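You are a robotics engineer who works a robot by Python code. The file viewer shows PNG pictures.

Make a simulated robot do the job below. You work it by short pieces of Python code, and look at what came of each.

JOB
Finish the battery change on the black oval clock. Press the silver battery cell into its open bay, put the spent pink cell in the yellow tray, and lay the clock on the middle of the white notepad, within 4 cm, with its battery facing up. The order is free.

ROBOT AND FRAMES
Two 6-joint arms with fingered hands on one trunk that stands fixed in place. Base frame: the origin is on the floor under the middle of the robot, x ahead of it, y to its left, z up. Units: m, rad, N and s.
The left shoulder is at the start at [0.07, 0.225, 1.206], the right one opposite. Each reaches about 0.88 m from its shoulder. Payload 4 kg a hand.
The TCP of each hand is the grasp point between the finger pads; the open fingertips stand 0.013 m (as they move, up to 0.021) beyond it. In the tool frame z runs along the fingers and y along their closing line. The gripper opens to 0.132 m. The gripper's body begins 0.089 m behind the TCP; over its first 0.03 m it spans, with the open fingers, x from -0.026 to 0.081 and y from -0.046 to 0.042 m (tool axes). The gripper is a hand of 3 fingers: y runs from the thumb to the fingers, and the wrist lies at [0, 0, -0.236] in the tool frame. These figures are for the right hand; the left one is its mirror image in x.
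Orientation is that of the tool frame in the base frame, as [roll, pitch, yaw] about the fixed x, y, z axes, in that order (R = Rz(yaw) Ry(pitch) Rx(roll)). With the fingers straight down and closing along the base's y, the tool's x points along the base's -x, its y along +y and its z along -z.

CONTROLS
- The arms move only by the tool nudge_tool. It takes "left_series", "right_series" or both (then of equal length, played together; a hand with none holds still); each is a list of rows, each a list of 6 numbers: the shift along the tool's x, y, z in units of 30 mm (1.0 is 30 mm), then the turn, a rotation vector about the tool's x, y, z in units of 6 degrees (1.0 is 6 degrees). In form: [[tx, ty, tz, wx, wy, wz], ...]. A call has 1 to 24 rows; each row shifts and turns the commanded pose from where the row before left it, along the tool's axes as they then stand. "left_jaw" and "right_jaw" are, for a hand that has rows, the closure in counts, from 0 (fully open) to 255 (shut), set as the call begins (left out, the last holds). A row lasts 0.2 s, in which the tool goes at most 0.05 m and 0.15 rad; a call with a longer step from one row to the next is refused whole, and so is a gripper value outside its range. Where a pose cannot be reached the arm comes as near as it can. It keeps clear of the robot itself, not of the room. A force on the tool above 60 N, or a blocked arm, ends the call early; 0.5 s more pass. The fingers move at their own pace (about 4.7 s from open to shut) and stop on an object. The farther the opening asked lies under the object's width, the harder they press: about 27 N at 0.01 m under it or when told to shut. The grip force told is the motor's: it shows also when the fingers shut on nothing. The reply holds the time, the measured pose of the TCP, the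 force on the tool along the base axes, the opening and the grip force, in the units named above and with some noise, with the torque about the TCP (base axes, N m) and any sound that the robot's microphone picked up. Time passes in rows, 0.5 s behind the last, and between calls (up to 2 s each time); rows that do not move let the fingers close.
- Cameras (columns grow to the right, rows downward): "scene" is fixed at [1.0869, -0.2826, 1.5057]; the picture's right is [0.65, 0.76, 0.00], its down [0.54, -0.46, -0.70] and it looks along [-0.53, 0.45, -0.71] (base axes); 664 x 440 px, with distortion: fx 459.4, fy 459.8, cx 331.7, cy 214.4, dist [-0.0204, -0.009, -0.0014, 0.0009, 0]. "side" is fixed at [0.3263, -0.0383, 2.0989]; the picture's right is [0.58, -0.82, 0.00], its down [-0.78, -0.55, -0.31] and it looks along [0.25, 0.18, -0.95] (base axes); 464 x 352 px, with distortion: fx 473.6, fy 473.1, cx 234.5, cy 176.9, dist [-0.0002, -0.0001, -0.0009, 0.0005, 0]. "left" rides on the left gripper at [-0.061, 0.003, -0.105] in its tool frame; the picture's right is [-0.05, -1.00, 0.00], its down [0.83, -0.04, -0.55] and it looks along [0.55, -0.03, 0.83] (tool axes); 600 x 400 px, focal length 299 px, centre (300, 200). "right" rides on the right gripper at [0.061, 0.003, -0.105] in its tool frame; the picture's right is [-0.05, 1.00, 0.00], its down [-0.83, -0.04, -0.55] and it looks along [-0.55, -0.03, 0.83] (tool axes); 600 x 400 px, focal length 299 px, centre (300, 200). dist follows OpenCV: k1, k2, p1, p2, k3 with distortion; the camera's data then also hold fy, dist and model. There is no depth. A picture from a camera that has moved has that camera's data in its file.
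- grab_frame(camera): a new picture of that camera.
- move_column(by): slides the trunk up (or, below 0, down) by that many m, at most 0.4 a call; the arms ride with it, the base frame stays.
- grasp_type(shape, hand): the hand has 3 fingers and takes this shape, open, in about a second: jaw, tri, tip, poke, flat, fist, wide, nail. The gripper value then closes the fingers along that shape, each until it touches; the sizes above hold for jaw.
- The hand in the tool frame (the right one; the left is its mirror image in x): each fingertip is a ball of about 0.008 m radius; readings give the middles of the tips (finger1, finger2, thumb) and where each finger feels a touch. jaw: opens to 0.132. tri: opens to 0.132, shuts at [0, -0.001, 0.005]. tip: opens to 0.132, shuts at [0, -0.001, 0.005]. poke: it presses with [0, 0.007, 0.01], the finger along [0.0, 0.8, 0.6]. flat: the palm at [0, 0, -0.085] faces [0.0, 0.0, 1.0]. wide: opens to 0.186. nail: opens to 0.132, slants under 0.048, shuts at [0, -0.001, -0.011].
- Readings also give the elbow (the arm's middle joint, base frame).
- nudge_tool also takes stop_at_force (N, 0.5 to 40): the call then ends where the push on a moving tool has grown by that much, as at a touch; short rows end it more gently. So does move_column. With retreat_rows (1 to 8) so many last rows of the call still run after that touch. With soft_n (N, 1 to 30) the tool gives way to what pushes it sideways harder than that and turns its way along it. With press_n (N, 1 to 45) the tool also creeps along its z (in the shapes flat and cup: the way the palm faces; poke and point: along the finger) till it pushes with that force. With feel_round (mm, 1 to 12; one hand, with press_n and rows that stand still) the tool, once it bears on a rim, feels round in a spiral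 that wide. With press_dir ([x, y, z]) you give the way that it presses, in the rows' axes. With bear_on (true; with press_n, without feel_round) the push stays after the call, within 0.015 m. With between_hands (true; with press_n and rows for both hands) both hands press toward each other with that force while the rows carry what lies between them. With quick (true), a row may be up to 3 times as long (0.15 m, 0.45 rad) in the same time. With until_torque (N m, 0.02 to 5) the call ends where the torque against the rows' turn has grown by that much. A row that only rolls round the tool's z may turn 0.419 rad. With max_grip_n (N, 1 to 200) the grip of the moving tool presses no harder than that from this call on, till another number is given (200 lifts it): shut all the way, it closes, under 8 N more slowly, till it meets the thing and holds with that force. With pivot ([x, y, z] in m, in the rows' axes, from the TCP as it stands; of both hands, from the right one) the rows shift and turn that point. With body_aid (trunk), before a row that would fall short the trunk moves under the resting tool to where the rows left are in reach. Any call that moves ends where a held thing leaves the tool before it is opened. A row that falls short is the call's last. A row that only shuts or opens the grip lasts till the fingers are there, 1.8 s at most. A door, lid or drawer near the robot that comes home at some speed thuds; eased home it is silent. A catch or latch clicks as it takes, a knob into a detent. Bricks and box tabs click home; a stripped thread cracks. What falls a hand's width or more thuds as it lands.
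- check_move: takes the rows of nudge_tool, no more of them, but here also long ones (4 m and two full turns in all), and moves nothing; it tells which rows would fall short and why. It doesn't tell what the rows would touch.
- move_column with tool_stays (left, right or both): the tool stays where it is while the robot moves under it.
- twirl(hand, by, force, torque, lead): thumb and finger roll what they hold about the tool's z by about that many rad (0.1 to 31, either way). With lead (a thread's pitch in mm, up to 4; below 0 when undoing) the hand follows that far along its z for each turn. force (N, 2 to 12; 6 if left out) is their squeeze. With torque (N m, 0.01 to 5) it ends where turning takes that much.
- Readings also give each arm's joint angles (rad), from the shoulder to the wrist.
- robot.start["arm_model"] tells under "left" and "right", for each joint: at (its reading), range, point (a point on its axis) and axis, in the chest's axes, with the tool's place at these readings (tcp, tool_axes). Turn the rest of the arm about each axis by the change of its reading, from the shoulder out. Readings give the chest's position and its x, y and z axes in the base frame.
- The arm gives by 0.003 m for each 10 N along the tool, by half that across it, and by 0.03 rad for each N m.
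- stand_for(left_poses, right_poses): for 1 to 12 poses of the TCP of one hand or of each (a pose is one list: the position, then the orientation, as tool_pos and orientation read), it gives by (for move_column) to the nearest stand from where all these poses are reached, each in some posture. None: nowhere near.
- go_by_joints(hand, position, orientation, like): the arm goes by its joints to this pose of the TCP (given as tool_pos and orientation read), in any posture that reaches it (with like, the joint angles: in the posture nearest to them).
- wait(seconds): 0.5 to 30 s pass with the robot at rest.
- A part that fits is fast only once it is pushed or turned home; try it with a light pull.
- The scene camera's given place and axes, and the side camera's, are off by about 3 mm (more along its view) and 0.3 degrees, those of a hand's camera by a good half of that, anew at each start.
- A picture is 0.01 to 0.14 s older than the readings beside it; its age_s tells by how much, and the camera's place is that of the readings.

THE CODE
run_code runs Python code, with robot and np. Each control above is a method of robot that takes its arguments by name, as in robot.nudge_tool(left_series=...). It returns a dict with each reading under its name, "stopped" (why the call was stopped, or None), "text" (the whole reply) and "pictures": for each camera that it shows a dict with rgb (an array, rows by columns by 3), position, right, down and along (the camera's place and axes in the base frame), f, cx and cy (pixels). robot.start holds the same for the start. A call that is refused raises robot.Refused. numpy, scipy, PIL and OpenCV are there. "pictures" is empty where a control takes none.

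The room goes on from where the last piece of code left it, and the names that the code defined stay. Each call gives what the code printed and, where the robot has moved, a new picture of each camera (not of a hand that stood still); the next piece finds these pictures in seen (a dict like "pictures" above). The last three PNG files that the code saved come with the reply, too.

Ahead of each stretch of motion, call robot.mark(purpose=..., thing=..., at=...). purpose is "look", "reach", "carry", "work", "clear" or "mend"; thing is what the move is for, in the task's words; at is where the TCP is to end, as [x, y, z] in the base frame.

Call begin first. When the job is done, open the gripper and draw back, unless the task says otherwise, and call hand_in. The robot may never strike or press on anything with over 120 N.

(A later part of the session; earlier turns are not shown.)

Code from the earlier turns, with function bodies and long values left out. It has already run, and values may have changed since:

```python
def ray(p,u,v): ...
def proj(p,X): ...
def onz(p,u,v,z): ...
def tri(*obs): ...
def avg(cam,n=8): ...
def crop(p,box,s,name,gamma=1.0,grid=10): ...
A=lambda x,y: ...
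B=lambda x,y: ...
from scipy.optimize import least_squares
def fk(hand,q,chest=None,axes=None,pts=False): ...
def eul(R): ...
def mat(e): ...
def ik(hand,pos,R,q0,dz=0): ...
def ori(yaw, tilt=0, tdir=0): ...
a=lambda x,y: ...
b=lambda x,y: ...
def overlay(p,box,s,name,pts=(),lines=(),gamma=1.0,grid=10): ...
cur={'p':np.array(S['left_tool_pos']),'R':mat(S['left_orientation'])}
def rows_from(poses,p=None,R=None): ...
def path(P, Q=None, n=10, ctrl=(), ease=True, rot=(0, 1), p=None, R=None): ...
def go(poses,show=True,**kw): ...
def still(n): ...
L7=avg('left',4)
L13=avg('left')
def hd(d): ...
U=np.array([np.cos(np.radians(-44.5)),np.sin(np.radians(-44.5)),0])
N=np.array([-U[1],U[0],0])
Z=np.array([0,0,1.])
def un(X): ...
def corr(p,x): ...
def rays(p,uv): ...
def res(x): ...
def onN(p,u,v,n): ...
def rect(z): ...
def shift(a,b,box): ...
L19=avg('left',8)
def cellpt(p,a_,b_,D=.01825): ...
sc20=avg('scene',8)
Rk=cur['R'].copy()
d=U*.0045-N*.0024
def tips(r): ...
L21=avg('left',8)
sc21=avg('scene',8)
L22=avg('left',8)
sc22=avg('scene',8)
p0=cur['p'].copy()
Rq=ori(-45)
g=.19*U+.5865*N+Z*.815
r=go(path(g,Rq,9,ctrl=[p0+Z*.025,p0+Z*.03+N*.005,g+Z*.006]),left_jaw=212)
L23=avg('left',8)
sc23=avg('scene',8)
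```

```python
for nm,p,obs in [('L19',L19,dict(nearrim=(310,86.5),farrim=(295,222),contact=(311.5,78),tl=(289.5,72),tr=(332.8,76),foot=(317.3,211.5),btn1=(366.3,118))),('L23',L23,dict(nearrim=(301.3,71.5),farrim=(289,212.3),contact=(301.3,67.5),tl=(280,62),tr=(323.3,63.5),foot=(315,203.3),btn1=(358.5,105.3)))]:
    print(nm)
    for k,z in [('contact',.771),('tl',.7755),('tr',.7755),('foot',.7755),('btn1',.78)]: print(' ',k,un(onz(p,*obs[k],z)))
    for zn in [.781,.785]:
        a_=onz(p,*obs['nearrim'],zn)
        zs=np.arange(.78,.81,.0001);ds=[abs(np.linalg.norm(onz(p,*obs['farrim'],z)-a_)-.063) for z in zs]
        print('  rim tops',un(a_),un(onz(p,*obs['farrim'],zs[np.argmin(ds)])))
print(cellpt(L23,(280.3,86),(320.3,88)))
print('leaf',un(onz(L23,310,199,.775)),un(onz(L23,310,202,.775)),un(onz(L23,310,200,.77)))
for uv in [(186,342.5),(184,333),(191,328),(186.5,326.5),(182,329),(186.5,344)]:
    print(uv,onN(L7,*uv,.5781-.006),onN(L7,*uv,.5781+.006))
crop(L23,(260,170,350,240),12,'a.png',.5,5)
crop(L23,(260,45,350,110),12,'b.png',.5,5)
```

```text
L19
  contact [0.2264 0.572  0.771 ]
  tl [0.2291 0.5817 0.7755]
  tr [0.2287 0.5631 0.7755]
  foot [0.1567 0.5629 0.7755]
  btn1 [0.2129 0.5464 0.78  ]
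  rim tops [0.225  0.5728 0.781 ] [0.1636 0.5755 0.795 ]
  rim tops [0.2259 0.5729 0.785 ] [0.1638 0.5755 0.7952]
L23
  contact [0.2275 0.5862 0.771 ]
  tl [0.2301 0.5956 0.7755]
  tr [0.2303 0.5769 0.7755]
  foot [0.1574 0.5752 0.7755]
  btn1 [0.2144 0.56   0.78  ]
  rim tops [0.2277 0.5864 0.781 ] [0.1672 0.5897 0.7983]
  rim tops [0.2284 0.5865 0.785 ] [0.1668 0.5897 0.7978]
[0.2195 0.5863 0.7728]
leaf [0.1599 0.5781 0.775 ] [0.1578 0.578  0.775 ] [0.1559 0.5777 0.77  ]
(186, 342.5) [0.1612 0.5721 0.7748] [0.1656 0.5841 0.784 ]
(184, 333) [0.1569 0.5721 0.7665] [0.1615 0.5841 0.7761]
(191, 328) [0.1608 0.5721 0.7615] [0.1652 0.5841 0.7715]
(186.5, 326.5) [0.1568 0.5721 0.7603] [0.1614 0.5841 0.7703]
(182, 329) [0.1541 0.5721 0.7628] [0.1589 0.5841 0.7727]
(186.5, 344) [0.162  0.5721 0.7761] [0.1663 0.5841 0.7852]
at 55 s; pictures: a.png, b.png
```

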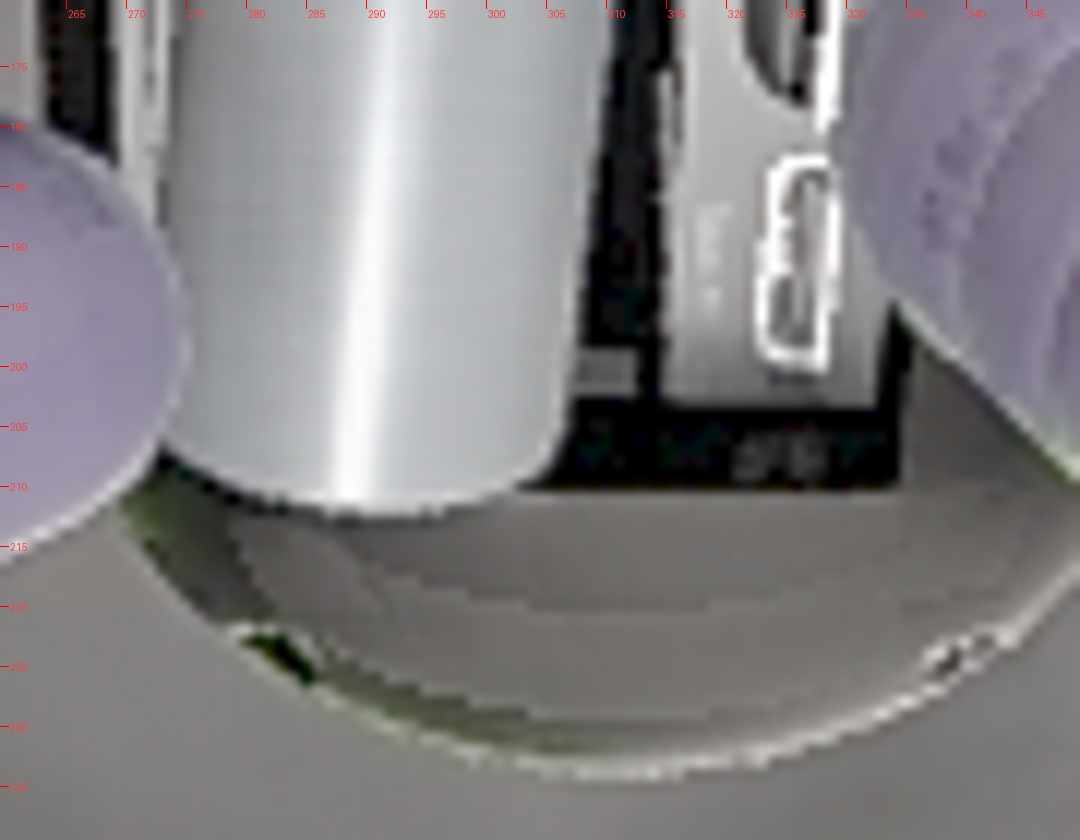

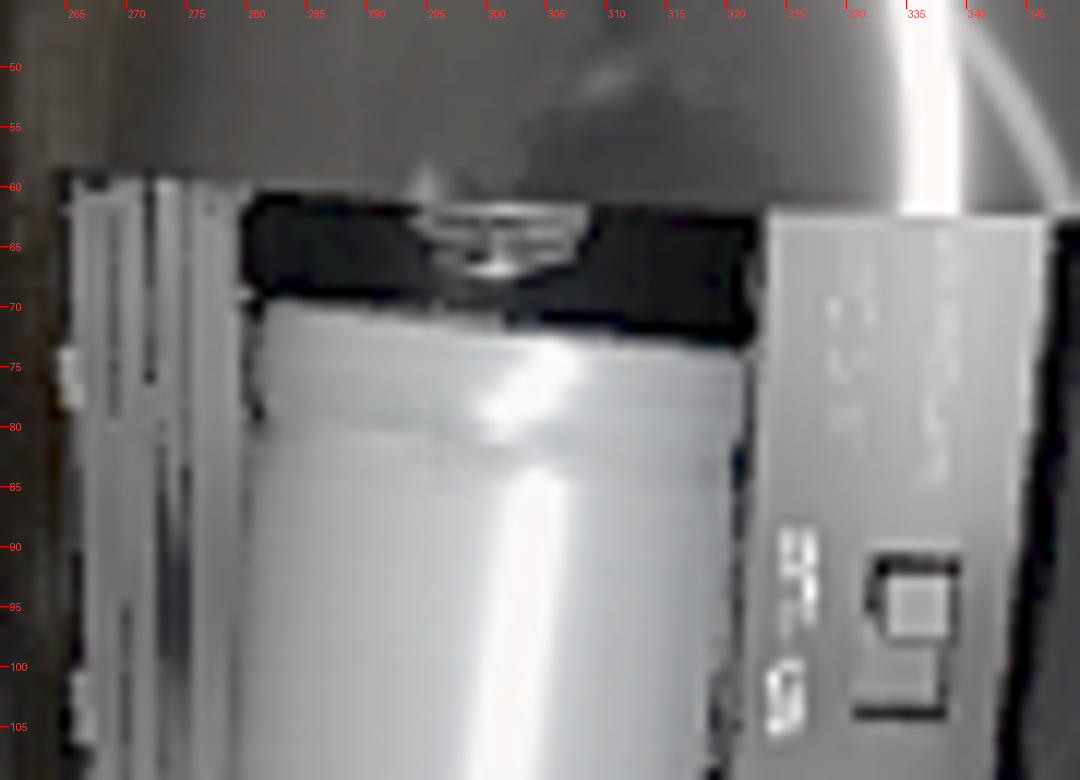

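```python
Rq=ori(-44.5)
g=.1848*U+.5895*N+Z*.8092
robot.mark(purpose='work',thing='silver battery cell',at=[float(x) for x in g-N*.003-Z*.018])
r=go(path(g,Rq,4,ease=False),left_jaw=255,max_grip_n=20)
p0=g.copy()
r=go([(p0-Z*.001*i,Rq) for i in range(1,12)],stop_at_force=2.5)
tips(r)
L24=avg('left',8);sc24=avg('scene',8)
crop(L24,(230,0,410,270),5,'a.png',.5)
crop(sc24,(325,150,395,230),12,'b.png',.6)
print(shift(sc23,sc24,(342,210,378,224)))
```

```text
t: 56.0
left_tool_pos: [0.5435, 0.2912, 0.8094]
left_orientation: [-3.138, 0.003, 2.358]
left_force: [0.2, -0.6, -0.1]
left_wrist_torque: [-0.04, 0.04, 0.01]
left_opening: 0.0002
left_grasp_force: 4.3
left_shape: jaw
left_fingertips: [[-0.0123, 0.0068, 0.0051], [0.0122, 0.0062, 0.0053], [0.0002, -0.0054, 0.0041]]
left_joint angles: [2.424, 0.225, 0.0, 1.74, -0.264, -0.67, 0.843]
stopped None cmd [0.545  0.2909 0.8092] [3.1416 0.     2.3649] 

t: 57.5
left_tool_pos: [0.5453, 0.2903, 0.8089]
left_orientation: [3.136, 0.001, 2.365]
left_force: [0.2, 0.2, 1.3]
left_wrist_torque: [0.02, 0.02, 0.0]
left_opening: 0.0002
left_grasp_force: 3.2
left_shape: jaw
left_fingertips: [[-0.0121, 0.0051, 0.0044], [0.0117, 0.003, 0.0052], [0.0, -0.0039, 0.0031]]
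left_joint angles: [2.419, 0.218, 0.0, 1.737, -0.265, -0.663, 0.855]
stopped in row 5 (left hand): the force on the tool changed by as much as was asked; the commanded pose now lies on the row's line, as far along as the tool got
stopped stopped in row 5 (left hand): the force on the tool changed by as much as was asked; the commanded pose now lies on the row's line, as far along as the tool got cmd [0.545  0.2909 0.7982] [3.1416 0.     2.3649] 

[0.1976 0.5944 0.8045]
[0.1738 0.5923 0.8037]
[0.1855 0.5854 0.8058]
[-0.0022  0.0721]
at 57 s; pictures: scene, left, side, a.png, b.png
```

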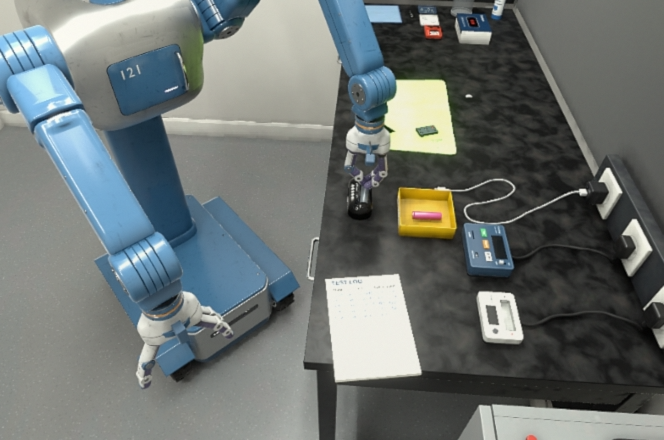

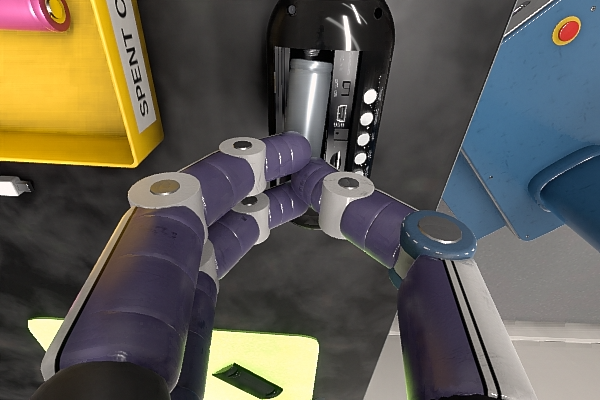

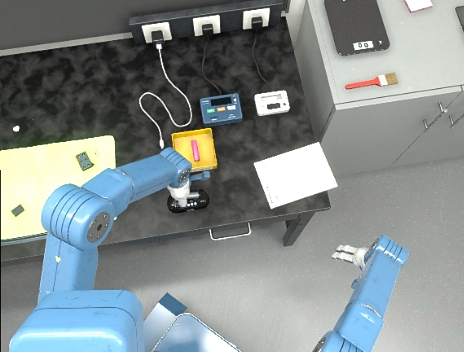

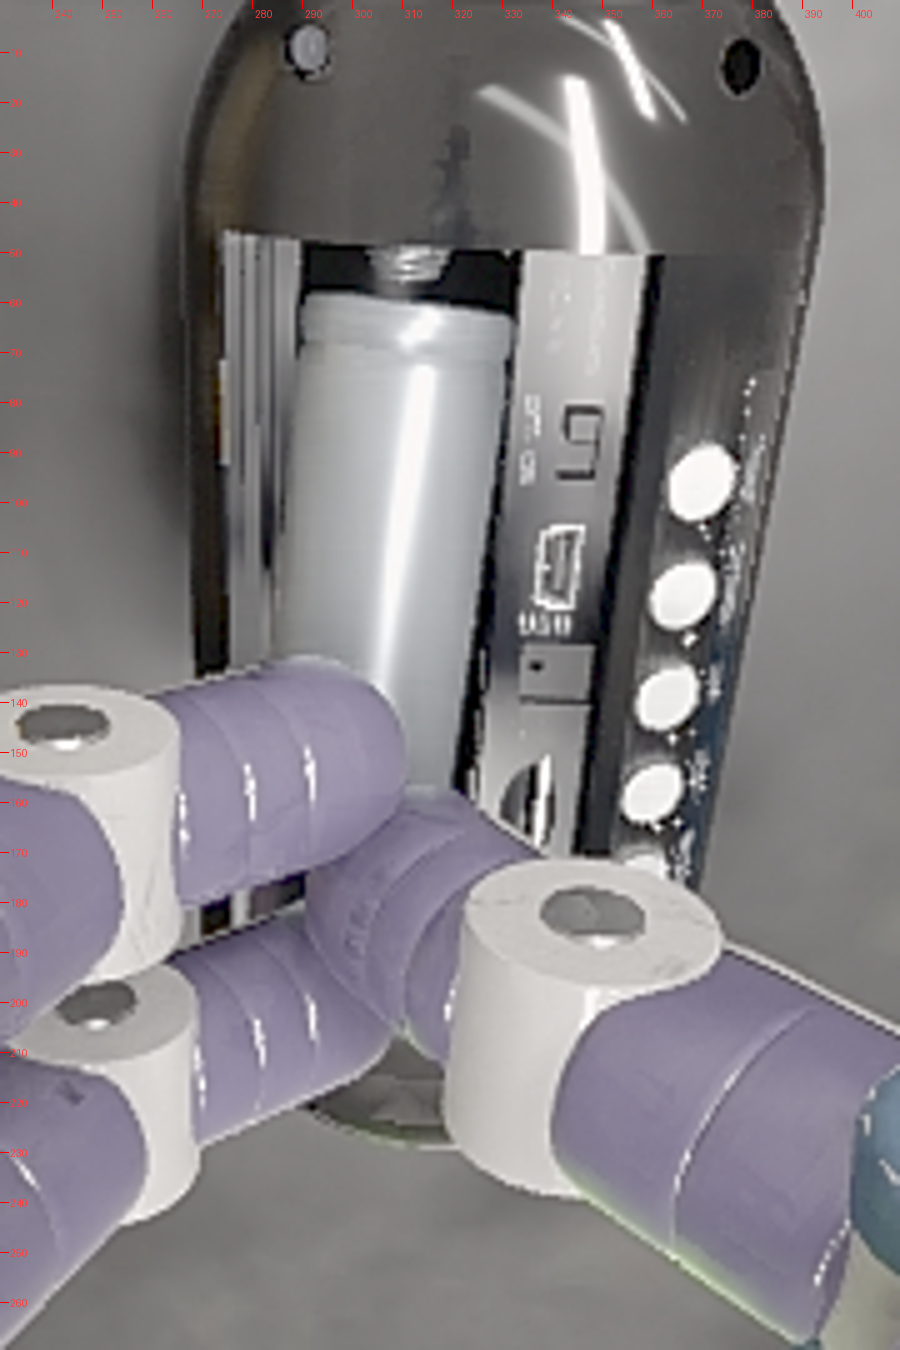

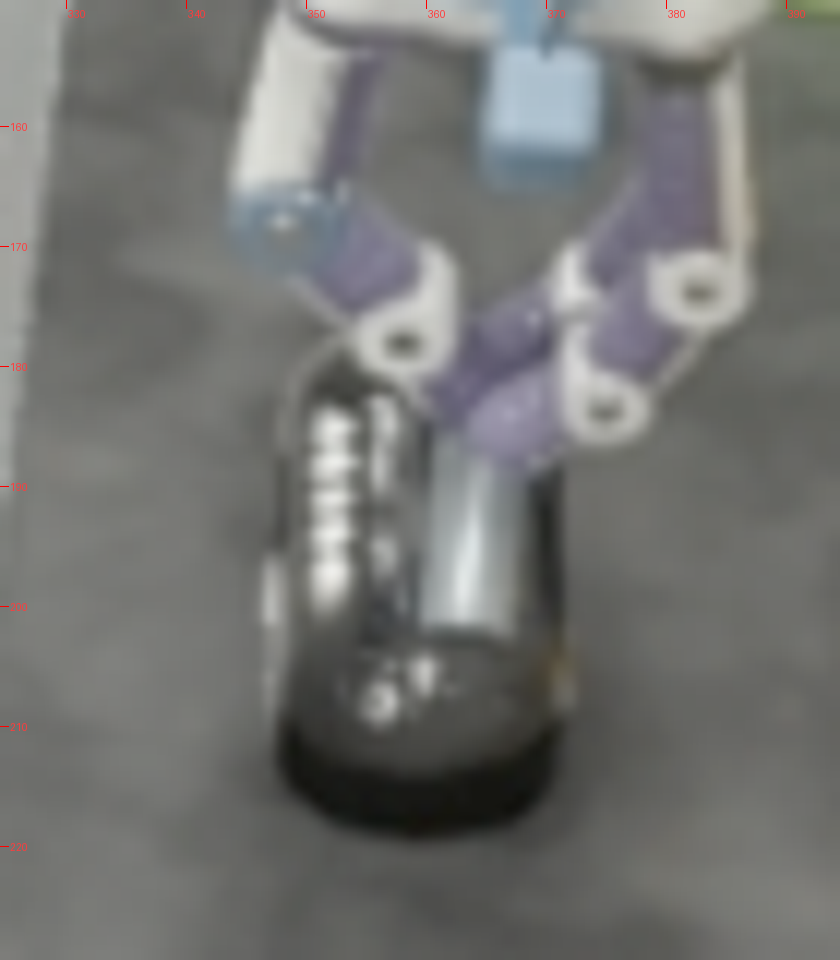

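```python
r=go(still(6),press_n=12,press_dir=[0,-0.25,0.968])
tips(r)
L25=avg('left',8);sc25=avg('scene',8)
crop(L25,(230,0,410,270),5,'a.png',.5)
crop(sc25,(325,150,395,230),12,'b.png',.6)
print(shift(sc24,sc25,(342,210,378,224)))
```

```text
t: 58.9
left_tool_pos: [0.5442, 0.2885, 0.8046]
left_orientation: [3.136, -0.001, 2.366]
left_force: [0.5, -1.7, 9.7]
left_mean force: [0.88, -0.78, 8.6]
left_wrist_torque: [0.11, 0.08, -0.02]
left_opening: 0.0002
left_grasp_force: 2.7
left_shape: jaw
left_fingertips: [[-0.0124, 0.0034, 0.0044], [0.0113, 0.001, 0.002], [-0.0003, -0.0049, 0.0029]]
left_touch: [-, [0.0136, -0.002, 0.0094], -]
left_joint angles: [2.41, 0.213, 0.0, 1.738, -0.265, -0.654, 0.859]
stopped None cmd [0.5453 0.2903 0.8089] [3.136 0.001 2.365] 

[0.1983 0.5906 0.8002]
[0.1746 0.5882 0.8026]
[0.1862 0.5823 0.8017]
[ 3.5016 -0.8092]
at 61 s; pictures: scene, left, side, a.png, b.png
```

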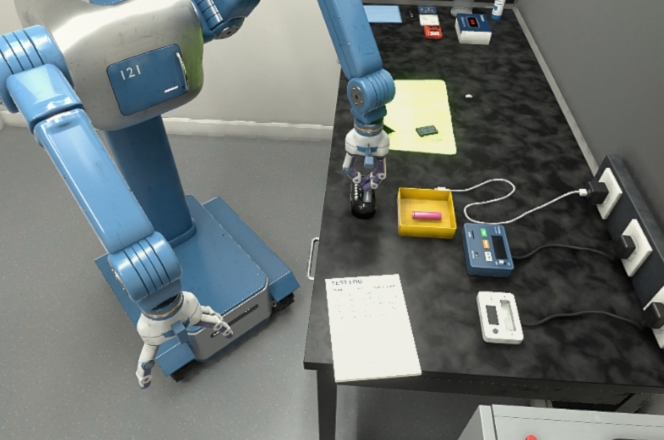

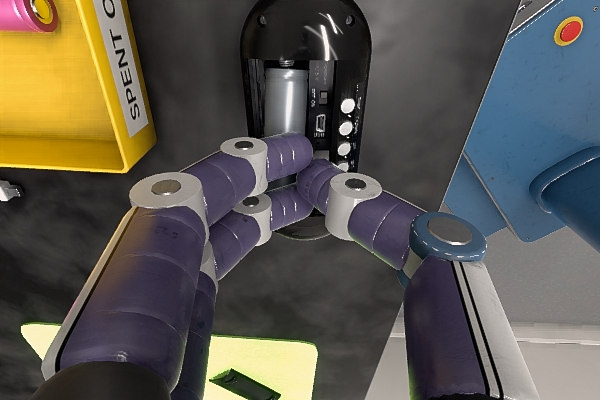

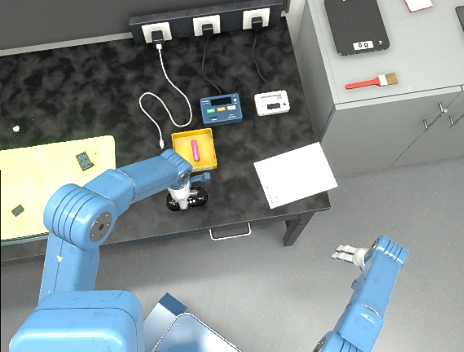

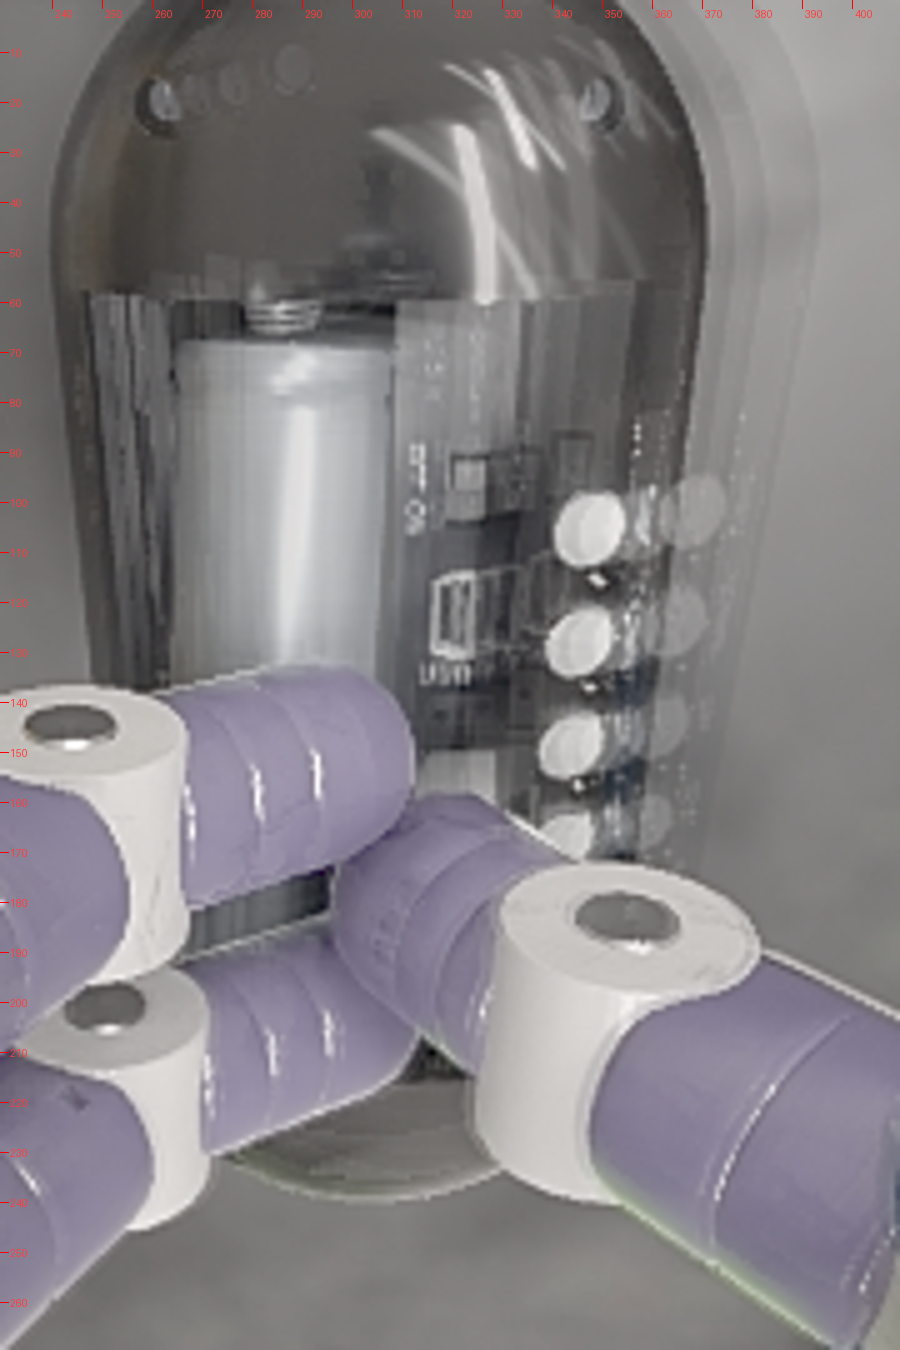

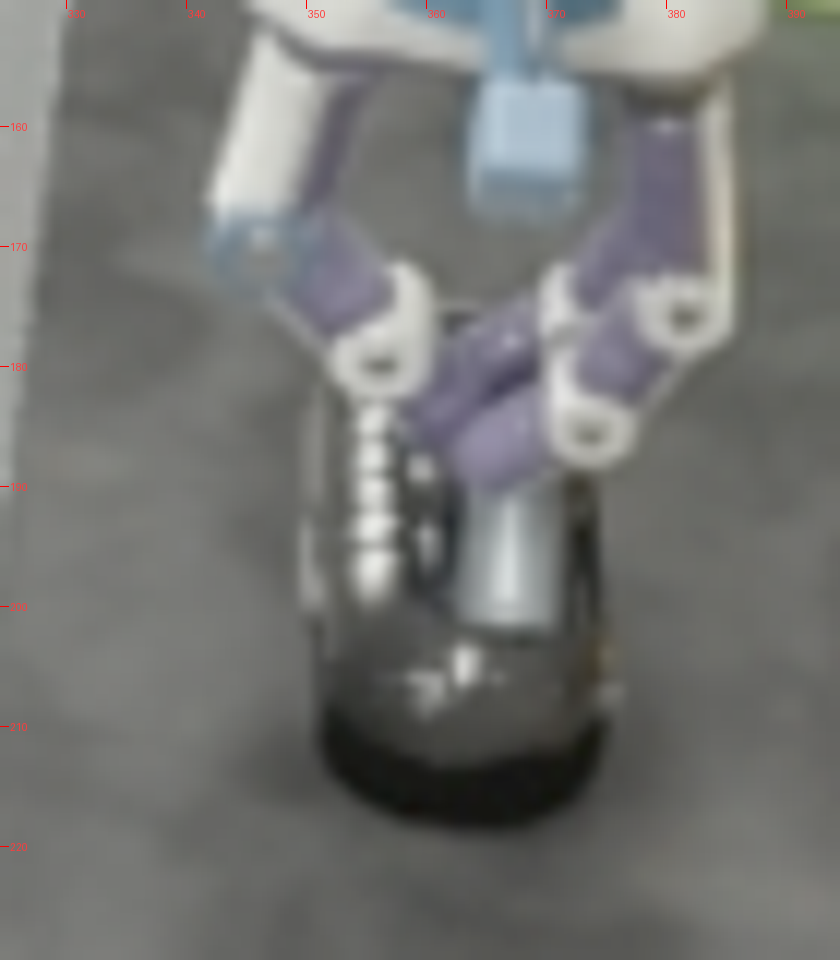

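```python
r=robot.wait(seconds=0.5);print('\n'.join(l for l in r['text'].split('\n') if not l.startswith('right')))
cur['p']=np.array(r['left_tool_pos']); cur['R']=mat(r['left_orientation']);tips(r)
L26=avg('left',8);sc26=avg('scene',8);sd26=avg('side',8)
crop(L26,(230,0,410,270),5,'a.png',.5)
crop(sc26,(325,150,395,230),12,'b.png',.6)
crop(sd26,(155,170,225,220),14,'c.png',.6)
```

```text
t: 61.3
left_tool_pos: [0.5437, 0.2897, 0.8014]
left_orientation: [3.138, 0.001, 2.366]
left_force: [-0.6, -1.5, 2.6]
left_mean force: [-0.33, -0.16, 3.75]
left_wrist_torque: [0.05, 0.01, 0.0]
left_opening: 0.0003
left_grasp_force: 3.0
left_shape: jaw
left_fingertips: [[-0.0124, 0.0034, 0.0044], [0.0117, 0.0009, 0.0026], [0.0005, -0.0066, 0.0016]]
left_touch: [-, [0.0123, 0.0033, 0.0073], -]
left_joint angles: [2.407, 0.216, 0.0, 1.742, -0.265, -0.646, 0.859]
left_elbow: [0.3014, 0.293, 1.2835]
trunk travel left (down, up): [-0.599, 0.241]
chest position: [0.0201, -0.0005, 1.0656]
chest axes: [[0.9998, 0.0, -0.0189], [0.0, 1.0, 0.0003], [0.0189, -0.0003, 0.9998]]
[0.1971 0.5911 0.797 ]
[0.173  0.5886 0.7988]
[0.1842 0.5811 0.7998]
at 62 s; pictures: scene, side, a.png, b.png, c.png
```

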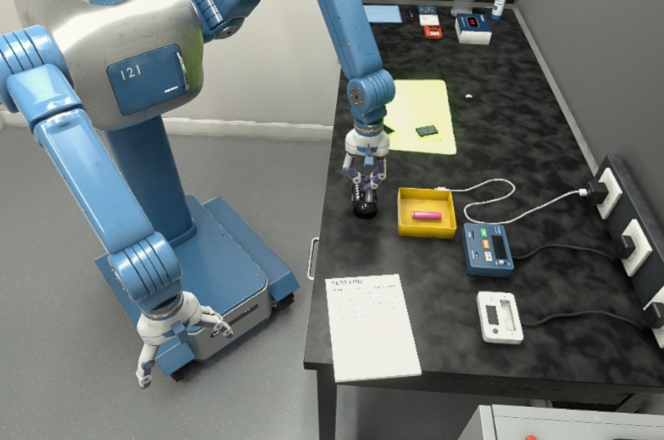

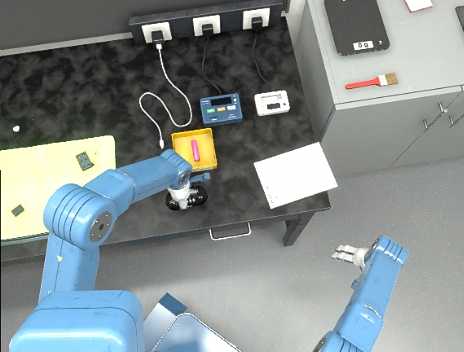

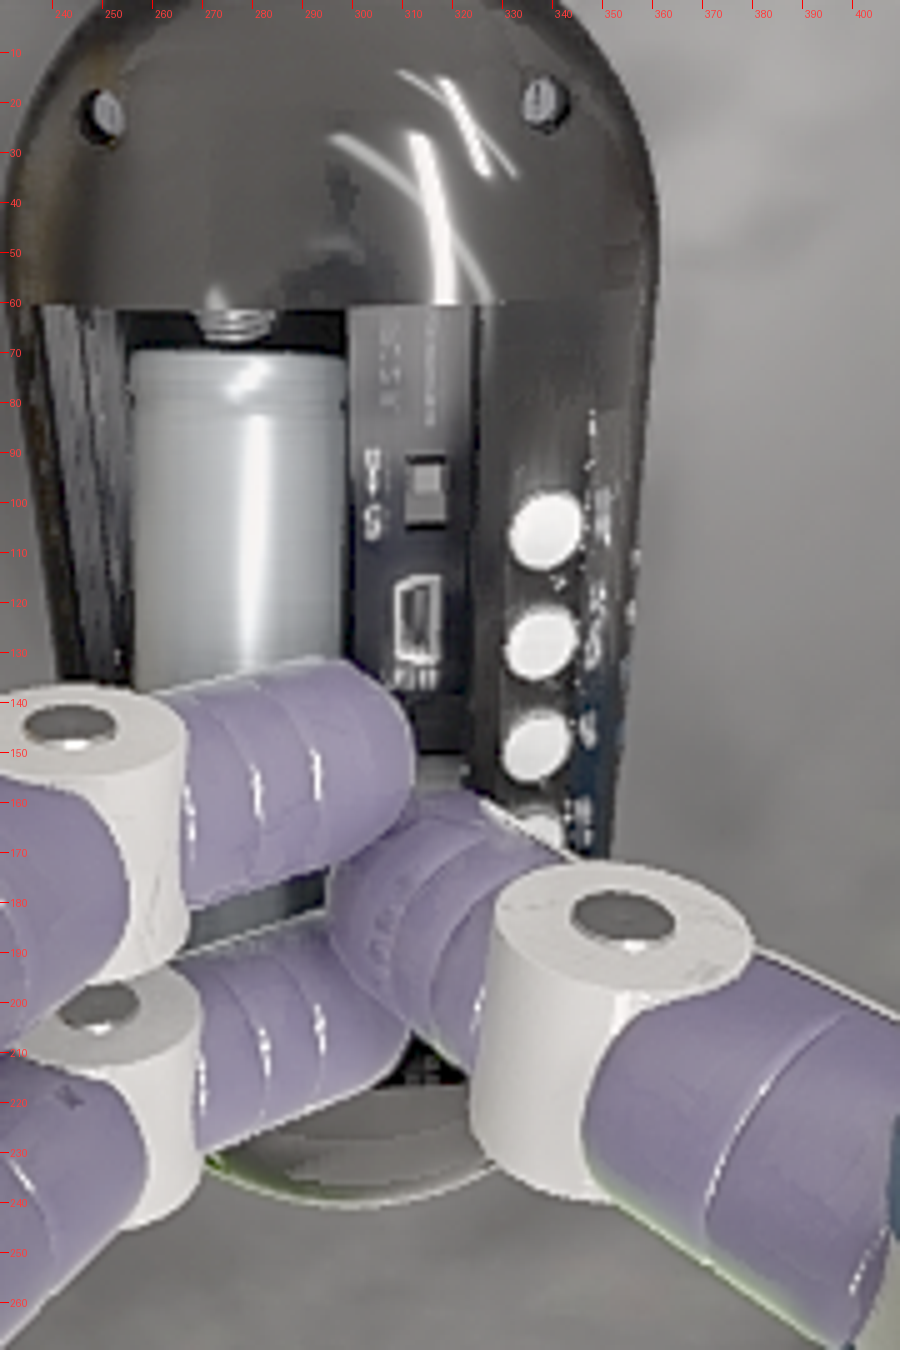

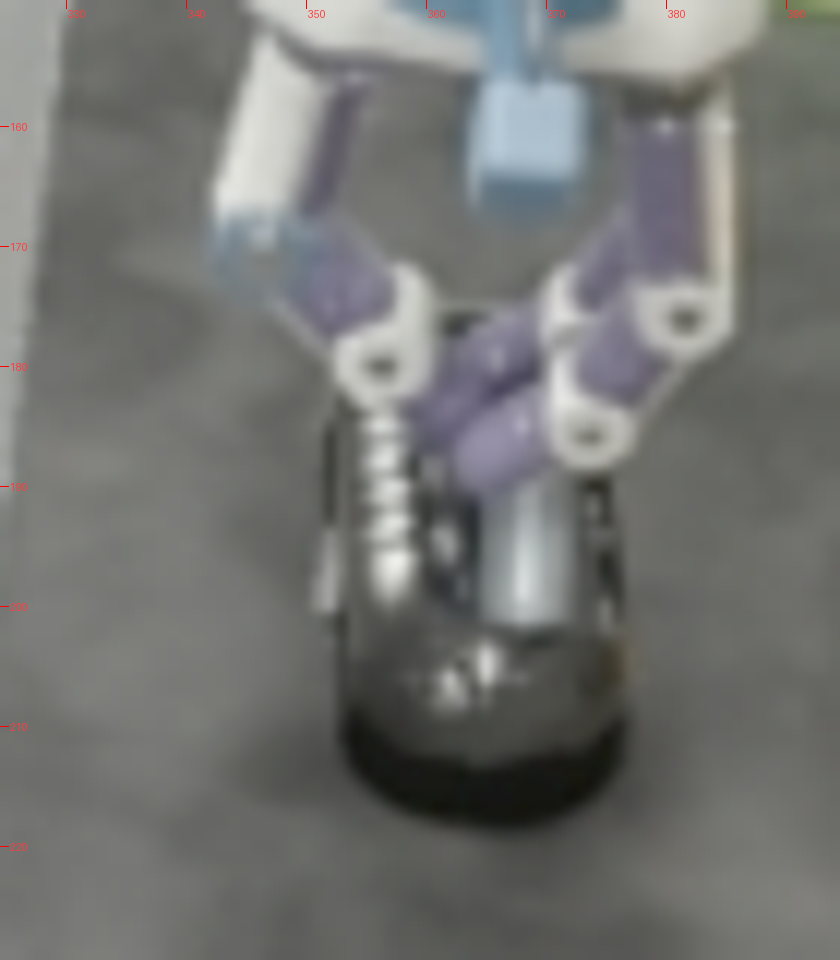

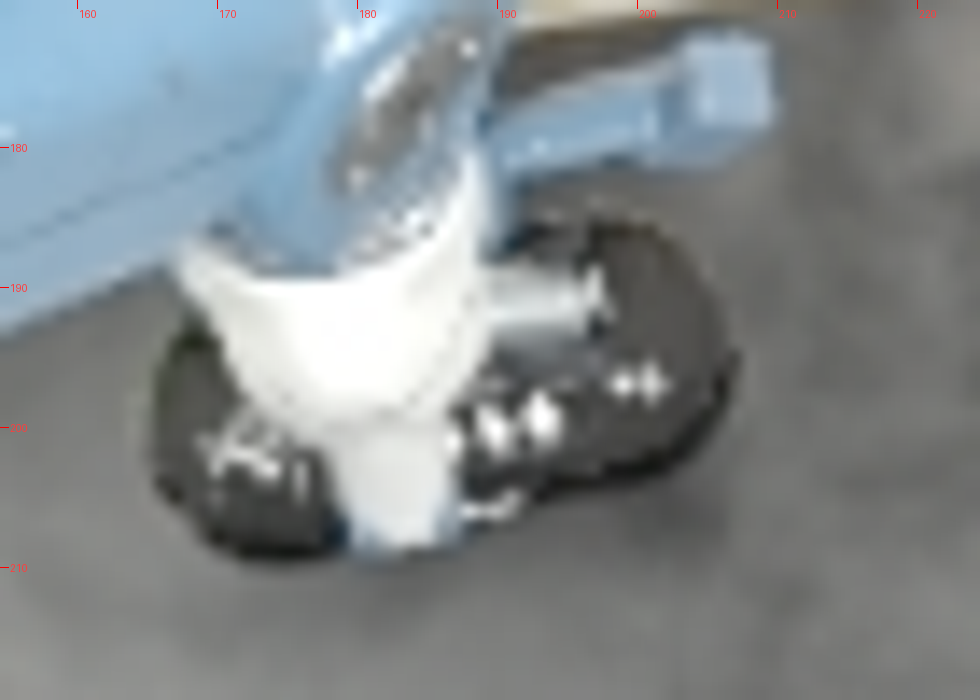

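```python
ct=un(onz(L26,277.5,68,.771));print(ct,un(onz(L26,338.7,105.7,.78)),un(onz(L26,337,149,.78)))
p0=cur['p'].copy();Rq=ori(-44.5,6,-44.5+180)
g=(ct[0]-.048)*U+(ct[1]+.001)*N+Z*.812
robot.mark(purpose='mend',thing='silver battery cell',at=[float(x) for x in g])
r=go(path(g,Rq,6,ctrl=[p0+Z*.013,g+Z*.003],rot=(.2,1)),left_jaw=200,max_grip_n=9)
tips(r)
L27=avg('left',12);sc27=avg('scene',8);sd27=avg('side',8)
crop(L27,(230,0,410,270),5,'a.png',.5)
crop(sc27,(325,150,395,230),12,'b.png',.6)
crop(sd27,(155,170,225,220),14,'c.png',.6)
```

```text
[0.2226 0.5996 0.771 ] [0.2108 0.5732 0.78  ] [0.1912 0.5715 0.78  ]
t: 63.3
left_tool_pos: [0.5456, 0.3063, 0.8109]
left_orientation: [3.138, -0.107, 2.368]
left_force: [1.0, 0.3, -0.3]
left_wrist_torque: [-0.01, -0.02, 0.02]
left_opening: 0.0295
left_grasp_force: 0.1
left_shape: jaw
left_fingertips: [[-0.0123, 0.0223, 0.0047], [0.0122, 0.0234, 0.0052], [0.0001, -0.0245, 0.0034]]
left_joint angles: [2.382, 0.195, 0.0, 1.656, -0.319, -0.787, 0.897]
stopped None cmd [0.5455 0.306  0.812 ] [ 3.1416 -0.1047  2.3649] 

[0.1861 0.6232 0.805 ]
[0.1617 0.6243 0.8071]
[0.1741 0.5764 0.8074]
at 63 s; pictures: scene, left, side, a.png, b.png, c.png
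```

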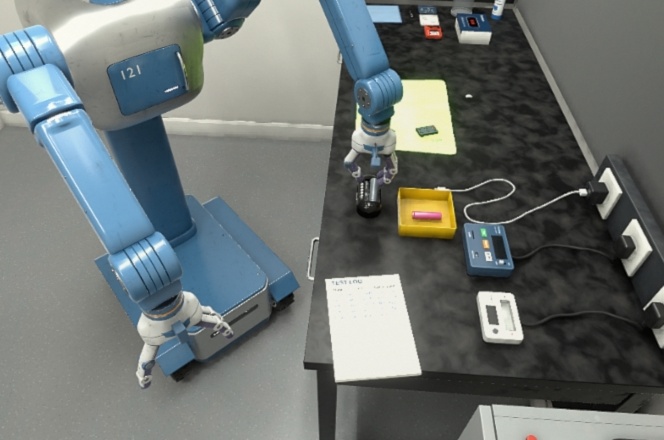

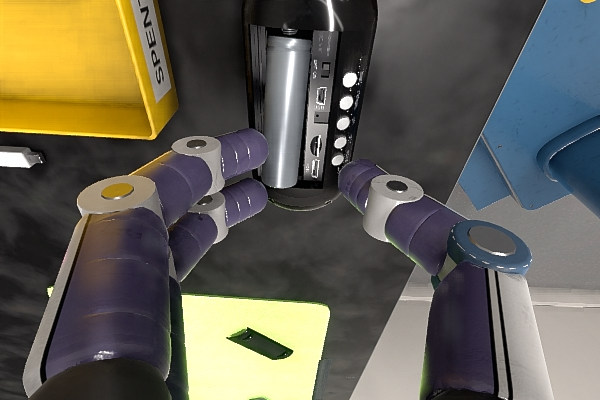

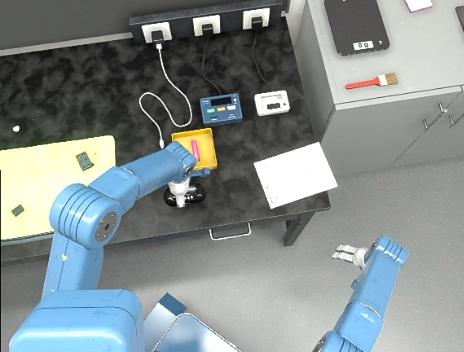

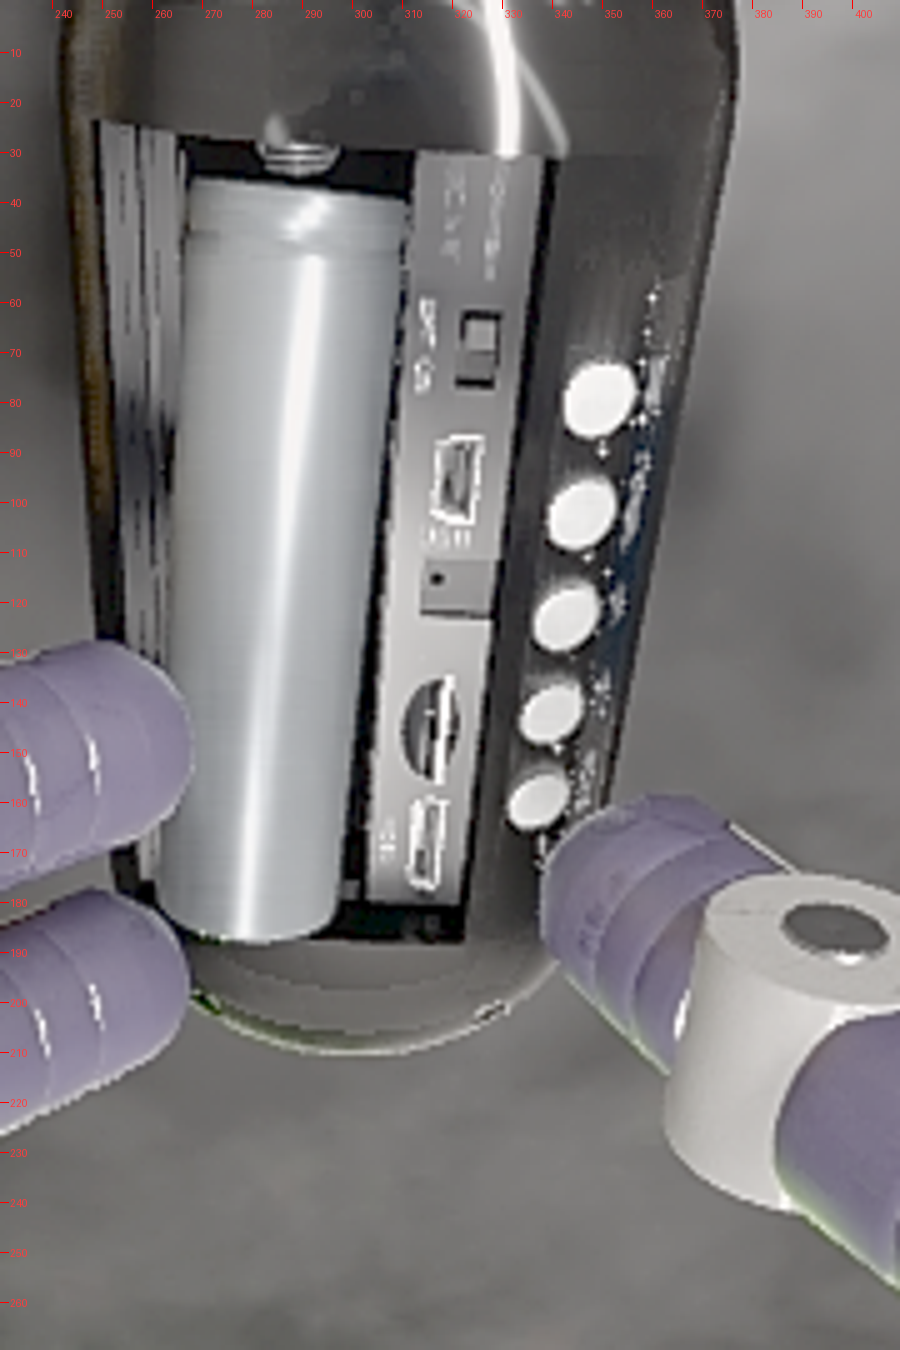

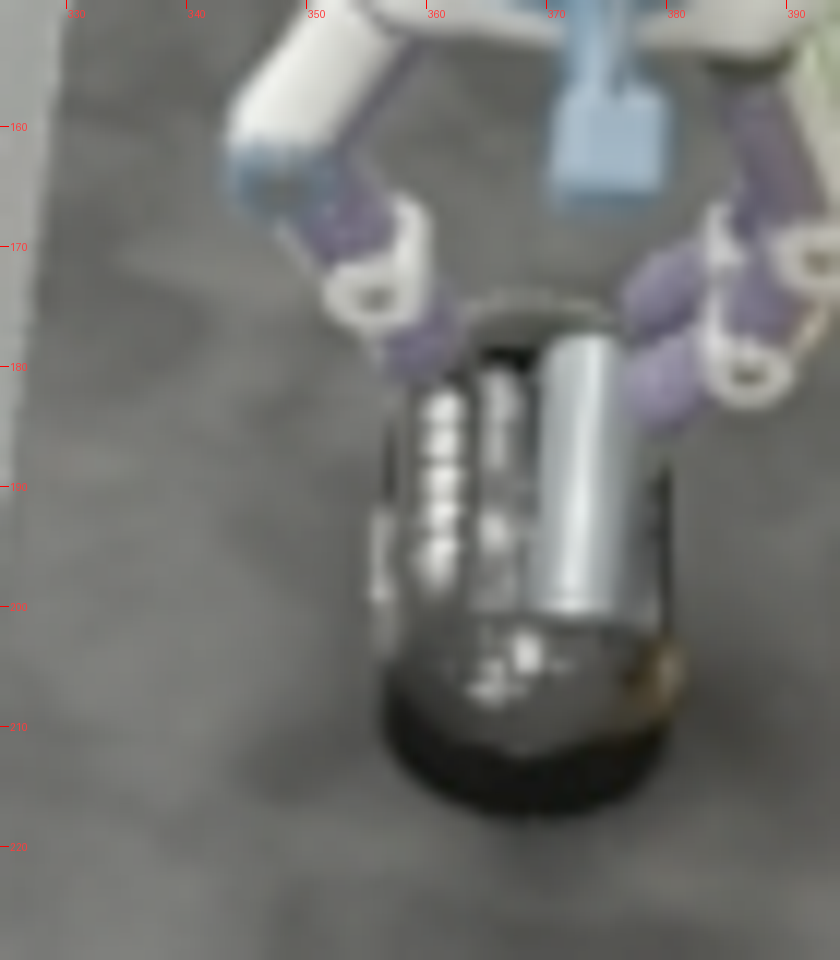

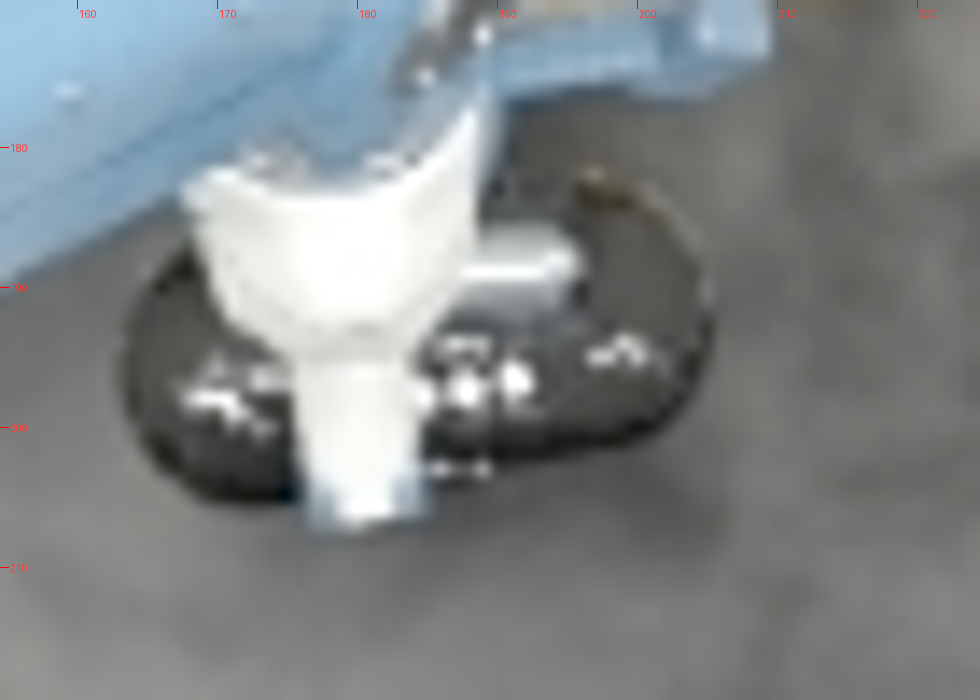

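```python
from scipy.ndimage import map_coordinates,gaussian_filter
from scipy.spatial import ConvexHull
def cylpts(c,yaw,pit,L,D,f=.0008):
    a=np.array([np.cos(yaw)*np.cos(pit),np.sin(yaw)*np.cos(pit),-np.sin(pit)]);s_=np.cross(Z,a);s_/=np.linalg.norm(s_);t=np.cross(a,s_)
    th=np.linspace(0,2*np.pi,96,endpoint=False);ring=np.outer(np.cos(th),s_)+np.outer(np.sin(th),t);P=[]
    for sg in[1,-1]:
        for ph in [0,np.pi/6,np.pi/3,np.pi/2]: P.append(c+a*sg*(L/2-f+f*np.sin(ph))+ring*(D/2-f+f*np.cos(ph)))
    return np.concatenate(P),a
def pj(p,X):
    X=X-p['position'];d=X@p['along'];return np.stack([p['cx']+p['f']*(X@p['right'])/d,p['cy']+p['f']*(X@p['down'])/d],1)
def edgepts(p,rough,w=1.6):
    g_=gaussian_filter(p['rgb'].astype(float).mean(2),.4);out=[]
    for (u,v,du,dv) in rough:
        s_=np.arange(-w,w+.01,.1);pr=map_coordinates(g_,[v+dv*s_,u+du*s_],order=3);k=np.argmax(-np.gradient(pr));out.append((u+du*s_[k],v+dv*s_[k]))
    return np.array(out)
def line(a,b,n,d): return [(a[0]+(b[0]-a[0])*t,a[1]+(b[1]-a[1])*t,*d) for t in np.linspace(0,1,n)]
def sd_(p,P,E):
    h=ConvexHull(pj(p,P));return (E@h.equations[:,:2].T+h.equations[:,2]).max(1)
E13=edgepts(L13,line((284.3,120),(283.6,135),6,(-1,0))+line((280,215),(279.3,232),6,(-1,0))+line((332.5,123),(327.5,158),10,(1,0))+line((321.3,200),(317,232),10,(1,0))+[(298,247.3,0,1),(294,247,0,1),(302,247,0,1),(305,94.3,0,-1),(310,94.7,0,-1),(315,95.2,0,-1)])
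f_=lambda x:sd_(L13,cylpts(np.array([x[0],x[1],.7605]),x[2],0,x[3],x[4])[0],E13)
s=least_squares(f_,[.668,.175,1.1,.063,.0183],x_scale=[.001,.001,.01,.001,.001],loss='soft_l1',f_scale=.3);print(s.x,s.fun.round(1));CL,CD=s.x[3:]
def fitcell(p,E,c0,yaw0=-48,pit0=11):
    f_=lambda x:sd_(p,cylpts(x[:3],x[3],x[4],CL,CD)[0],E)
    s=least_squares(f_,[*c0,np.radians(yaw0),np.radians(pit0)],x_scale=[.001,.001,.001,.02,.02],loss='soft_l1',f_scale=.3)
    a=cylpts(s.x[:3],s.x[3],s.x[4],CL,CD)[1];print('centre',un(s.x[:3]),'yaw,tilt',np.degrees(s.x[3:]),'plus',un(s.x[:3]+a*CL/2),'minus',un(s.x[:3]-a*CL/2),'rms',np.sqrt(np.mean(s.fun**2)));return s.x,a
E27=edgepts(L27,line((266.5,52),(262.7,132),20,(-1,0))+line((261.5,165),(261,178),4,(-1,0))+line((309.3,53),(297.3,178),30,(1,0))+[(279,188,0,1),(275,187.6,0,1),(284,187.8,0,1),(285,36,0,-1),(289,36.3,0,-1),(293,36.7,0,-1),(271,35.8,0,-1),(306,38.7,0,-1)])
x27,a27=fitcell(L27,E27,.19*U+.607*N+Z*.78)
E19=edgepts(L19,line((288.3,97),(278.2,205),30,(-1,0))+line((329.5,99.5),(313,207),30,(1,0))+[(295,222,0,1),(291,221.6,0,1),(299,221.8,0,1),(297,80.8,0,-1),(323,83,0,-1)])
x19,a19=fitcell(L19,E19,.193*U+.574*N+Z*.78)
for k,uv,z in [('contact',(289,34.7),.771),('tl',(266,28),.7755),('tr',(312.5,31),.7755),('foot',(303,180),.7755),('btn1',(349.3,79.5),.78),('btn5',(337.3,159.8),.78),('outer',(249.5,24),.777),('outer far',(255.5,168),.777),('inner',(338,31),.7755),('inner far',(321.5,180),.7755)]: print(k,un(onz(L27,*uv,z)))
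```

```text
[0.6686 0.1745 1.0801 0.0631 0.0178] [ 0.1 -0.  -0.1 -0.   0.3  0.2  0.1 -0.  -0.3 -0.4  0.1 -0.1  0.3 -0.
  0.3 -0.1  0.3  0.  -0.3  0.1 -0.3  0.2 -1.1 -1.6 -0.4 -0.2  0.2  0.4
  0.2 -0.1  0.2 -0.2  0.1 -0.2  0.1 -0.1  0.8 -0.2]
centre [0.1892 0.6089 0.7805] yaw,tilt [-47.4117  13.7163] plus [0.2198 0.6073 0.773 ] minus [0.1586 0.6105 0.788 ] rms 0.6097636610207348
centre [0.1947 0.5739 0.7827] yaw,tilt [-47.7696  10.8993] plus [0.2256 0.5722 0.7768] minus [0.1638 0.5757 0.7887] rms 0.9077866219106191
contact [0.2207 0.6077 0.771 ]
tl [0.2234 0.6166 0.7755]
tr [0.2234 0.5983 0.7755]
foot [0.1509 0.5978 0.7755]
btn1 [0.2071 0.5817 0.78  ]
btn5 [0.1676 0.5815 0.78  ]
outer [0.2247 0.6228 0.777 ]
outer far [0.1583 0.6233 0.777 ]
inner [0.2239 0.5883 0.7755]
inner far [0.1514 0.5876 0.7755]
at 63 s; pictures: none, as the robot has not moved
```

```python
Rq=ori(-46,7,-46+180)
g=.179*U+.6115*N+Z*.8085
robot.mark(purpose='work',thing='silver battery cell',at=[float(x) for x in g-N*.003-Z*.015])
ps=path(g,Rq,5)
r=go(ps+[ps[-1]],left_jaw=248,max_grip_n=20); tips(r)
r=go([(g-Z*.001*i,Rq) for i in range(1,12)],stop_at_force=2)
tips(r)
L28=avg('left',2);sc28=avg('scene',2)
crop(L28,(230,0,410,270),5,'a.png',.5)
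crop(sc28,(335,150,405,230),12,'b.png',.6)
print(shift(sc27,sc28,(350,208,386,222)))
```

```text
t: 64.9
left_tool_pos: [0.5563, 0.3111, 0.8093]
left_orientation: [-3.138, -0.12, 2.343]
left_force: [0.6, 0.0, 0.4]
left_wrist_torque: [0.03, -0.03, -0.03]
left_opening: 0.002
left_grasp_force: 0.0
left_shape: jaw
left_fingertips: [[-0.0112, 0.0094, 0.005], [0.0121, 0.0079, 0.0044], [0.0, -0.0108, 0.0041]]
left_joint angles: [2.344, 0.192, 0.0, 1.59, -0.309, -0.824, 0.857]
stopped None cmd [0.5563 0.3107 0.8085] [ 3.1416 -0.1222  2.3387] 

[0.1894 0.621  0.803 ]
[0.1664 0.62   0.8064]
[0.178  0.601  0.8053]
t: 67.5
left_tool_pos: [0.5565, 0.3097, 0.8009]
left_orientation: [3.138, -0.121, 2.332]
left_force: [-0.3, 0.0, 1.8]
left_wrist_torque: [0.01, 0.05, -0.02]
left_opening: 0.0039
left_grasp_force: 0.0
left_shape: jaw
left_fingertips: [[-0.0118, 0.0098, 0.0047], [0.0118, 0.0103, 0.0048], [0.0, -0.0108, 0.0041]]
left_touch: [-, [0.0124, 0.0048, 0.0109], [0.0002, -0.0056, 0.0113]]
left_joint angles: [2.328, 0.187, 0.0, 1.595, -0.316, -0.799, 0.859]
stopped in row 10 (left hand): the force on the tool changed by as much as was asked; the commanded pose now lies on the row's line, as far along as the tool got
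stopped stopped in row 10 (left hand): the force on the tool changed by as much as was asked; the commanded pose now lies on the row's line, as far along as the tool got cmd [0.5563 0.3107 0.7975] [ 3.1416 -0.1222  2.3387] 

[0.1913 0.6204 0.7948]
[0.1679 0.6217 0.7976]
[0.179  0.6002 0.7968]
[0.0818 0.0612]
at 68 s; pictures: scene, left, side, a.png, b.png
```

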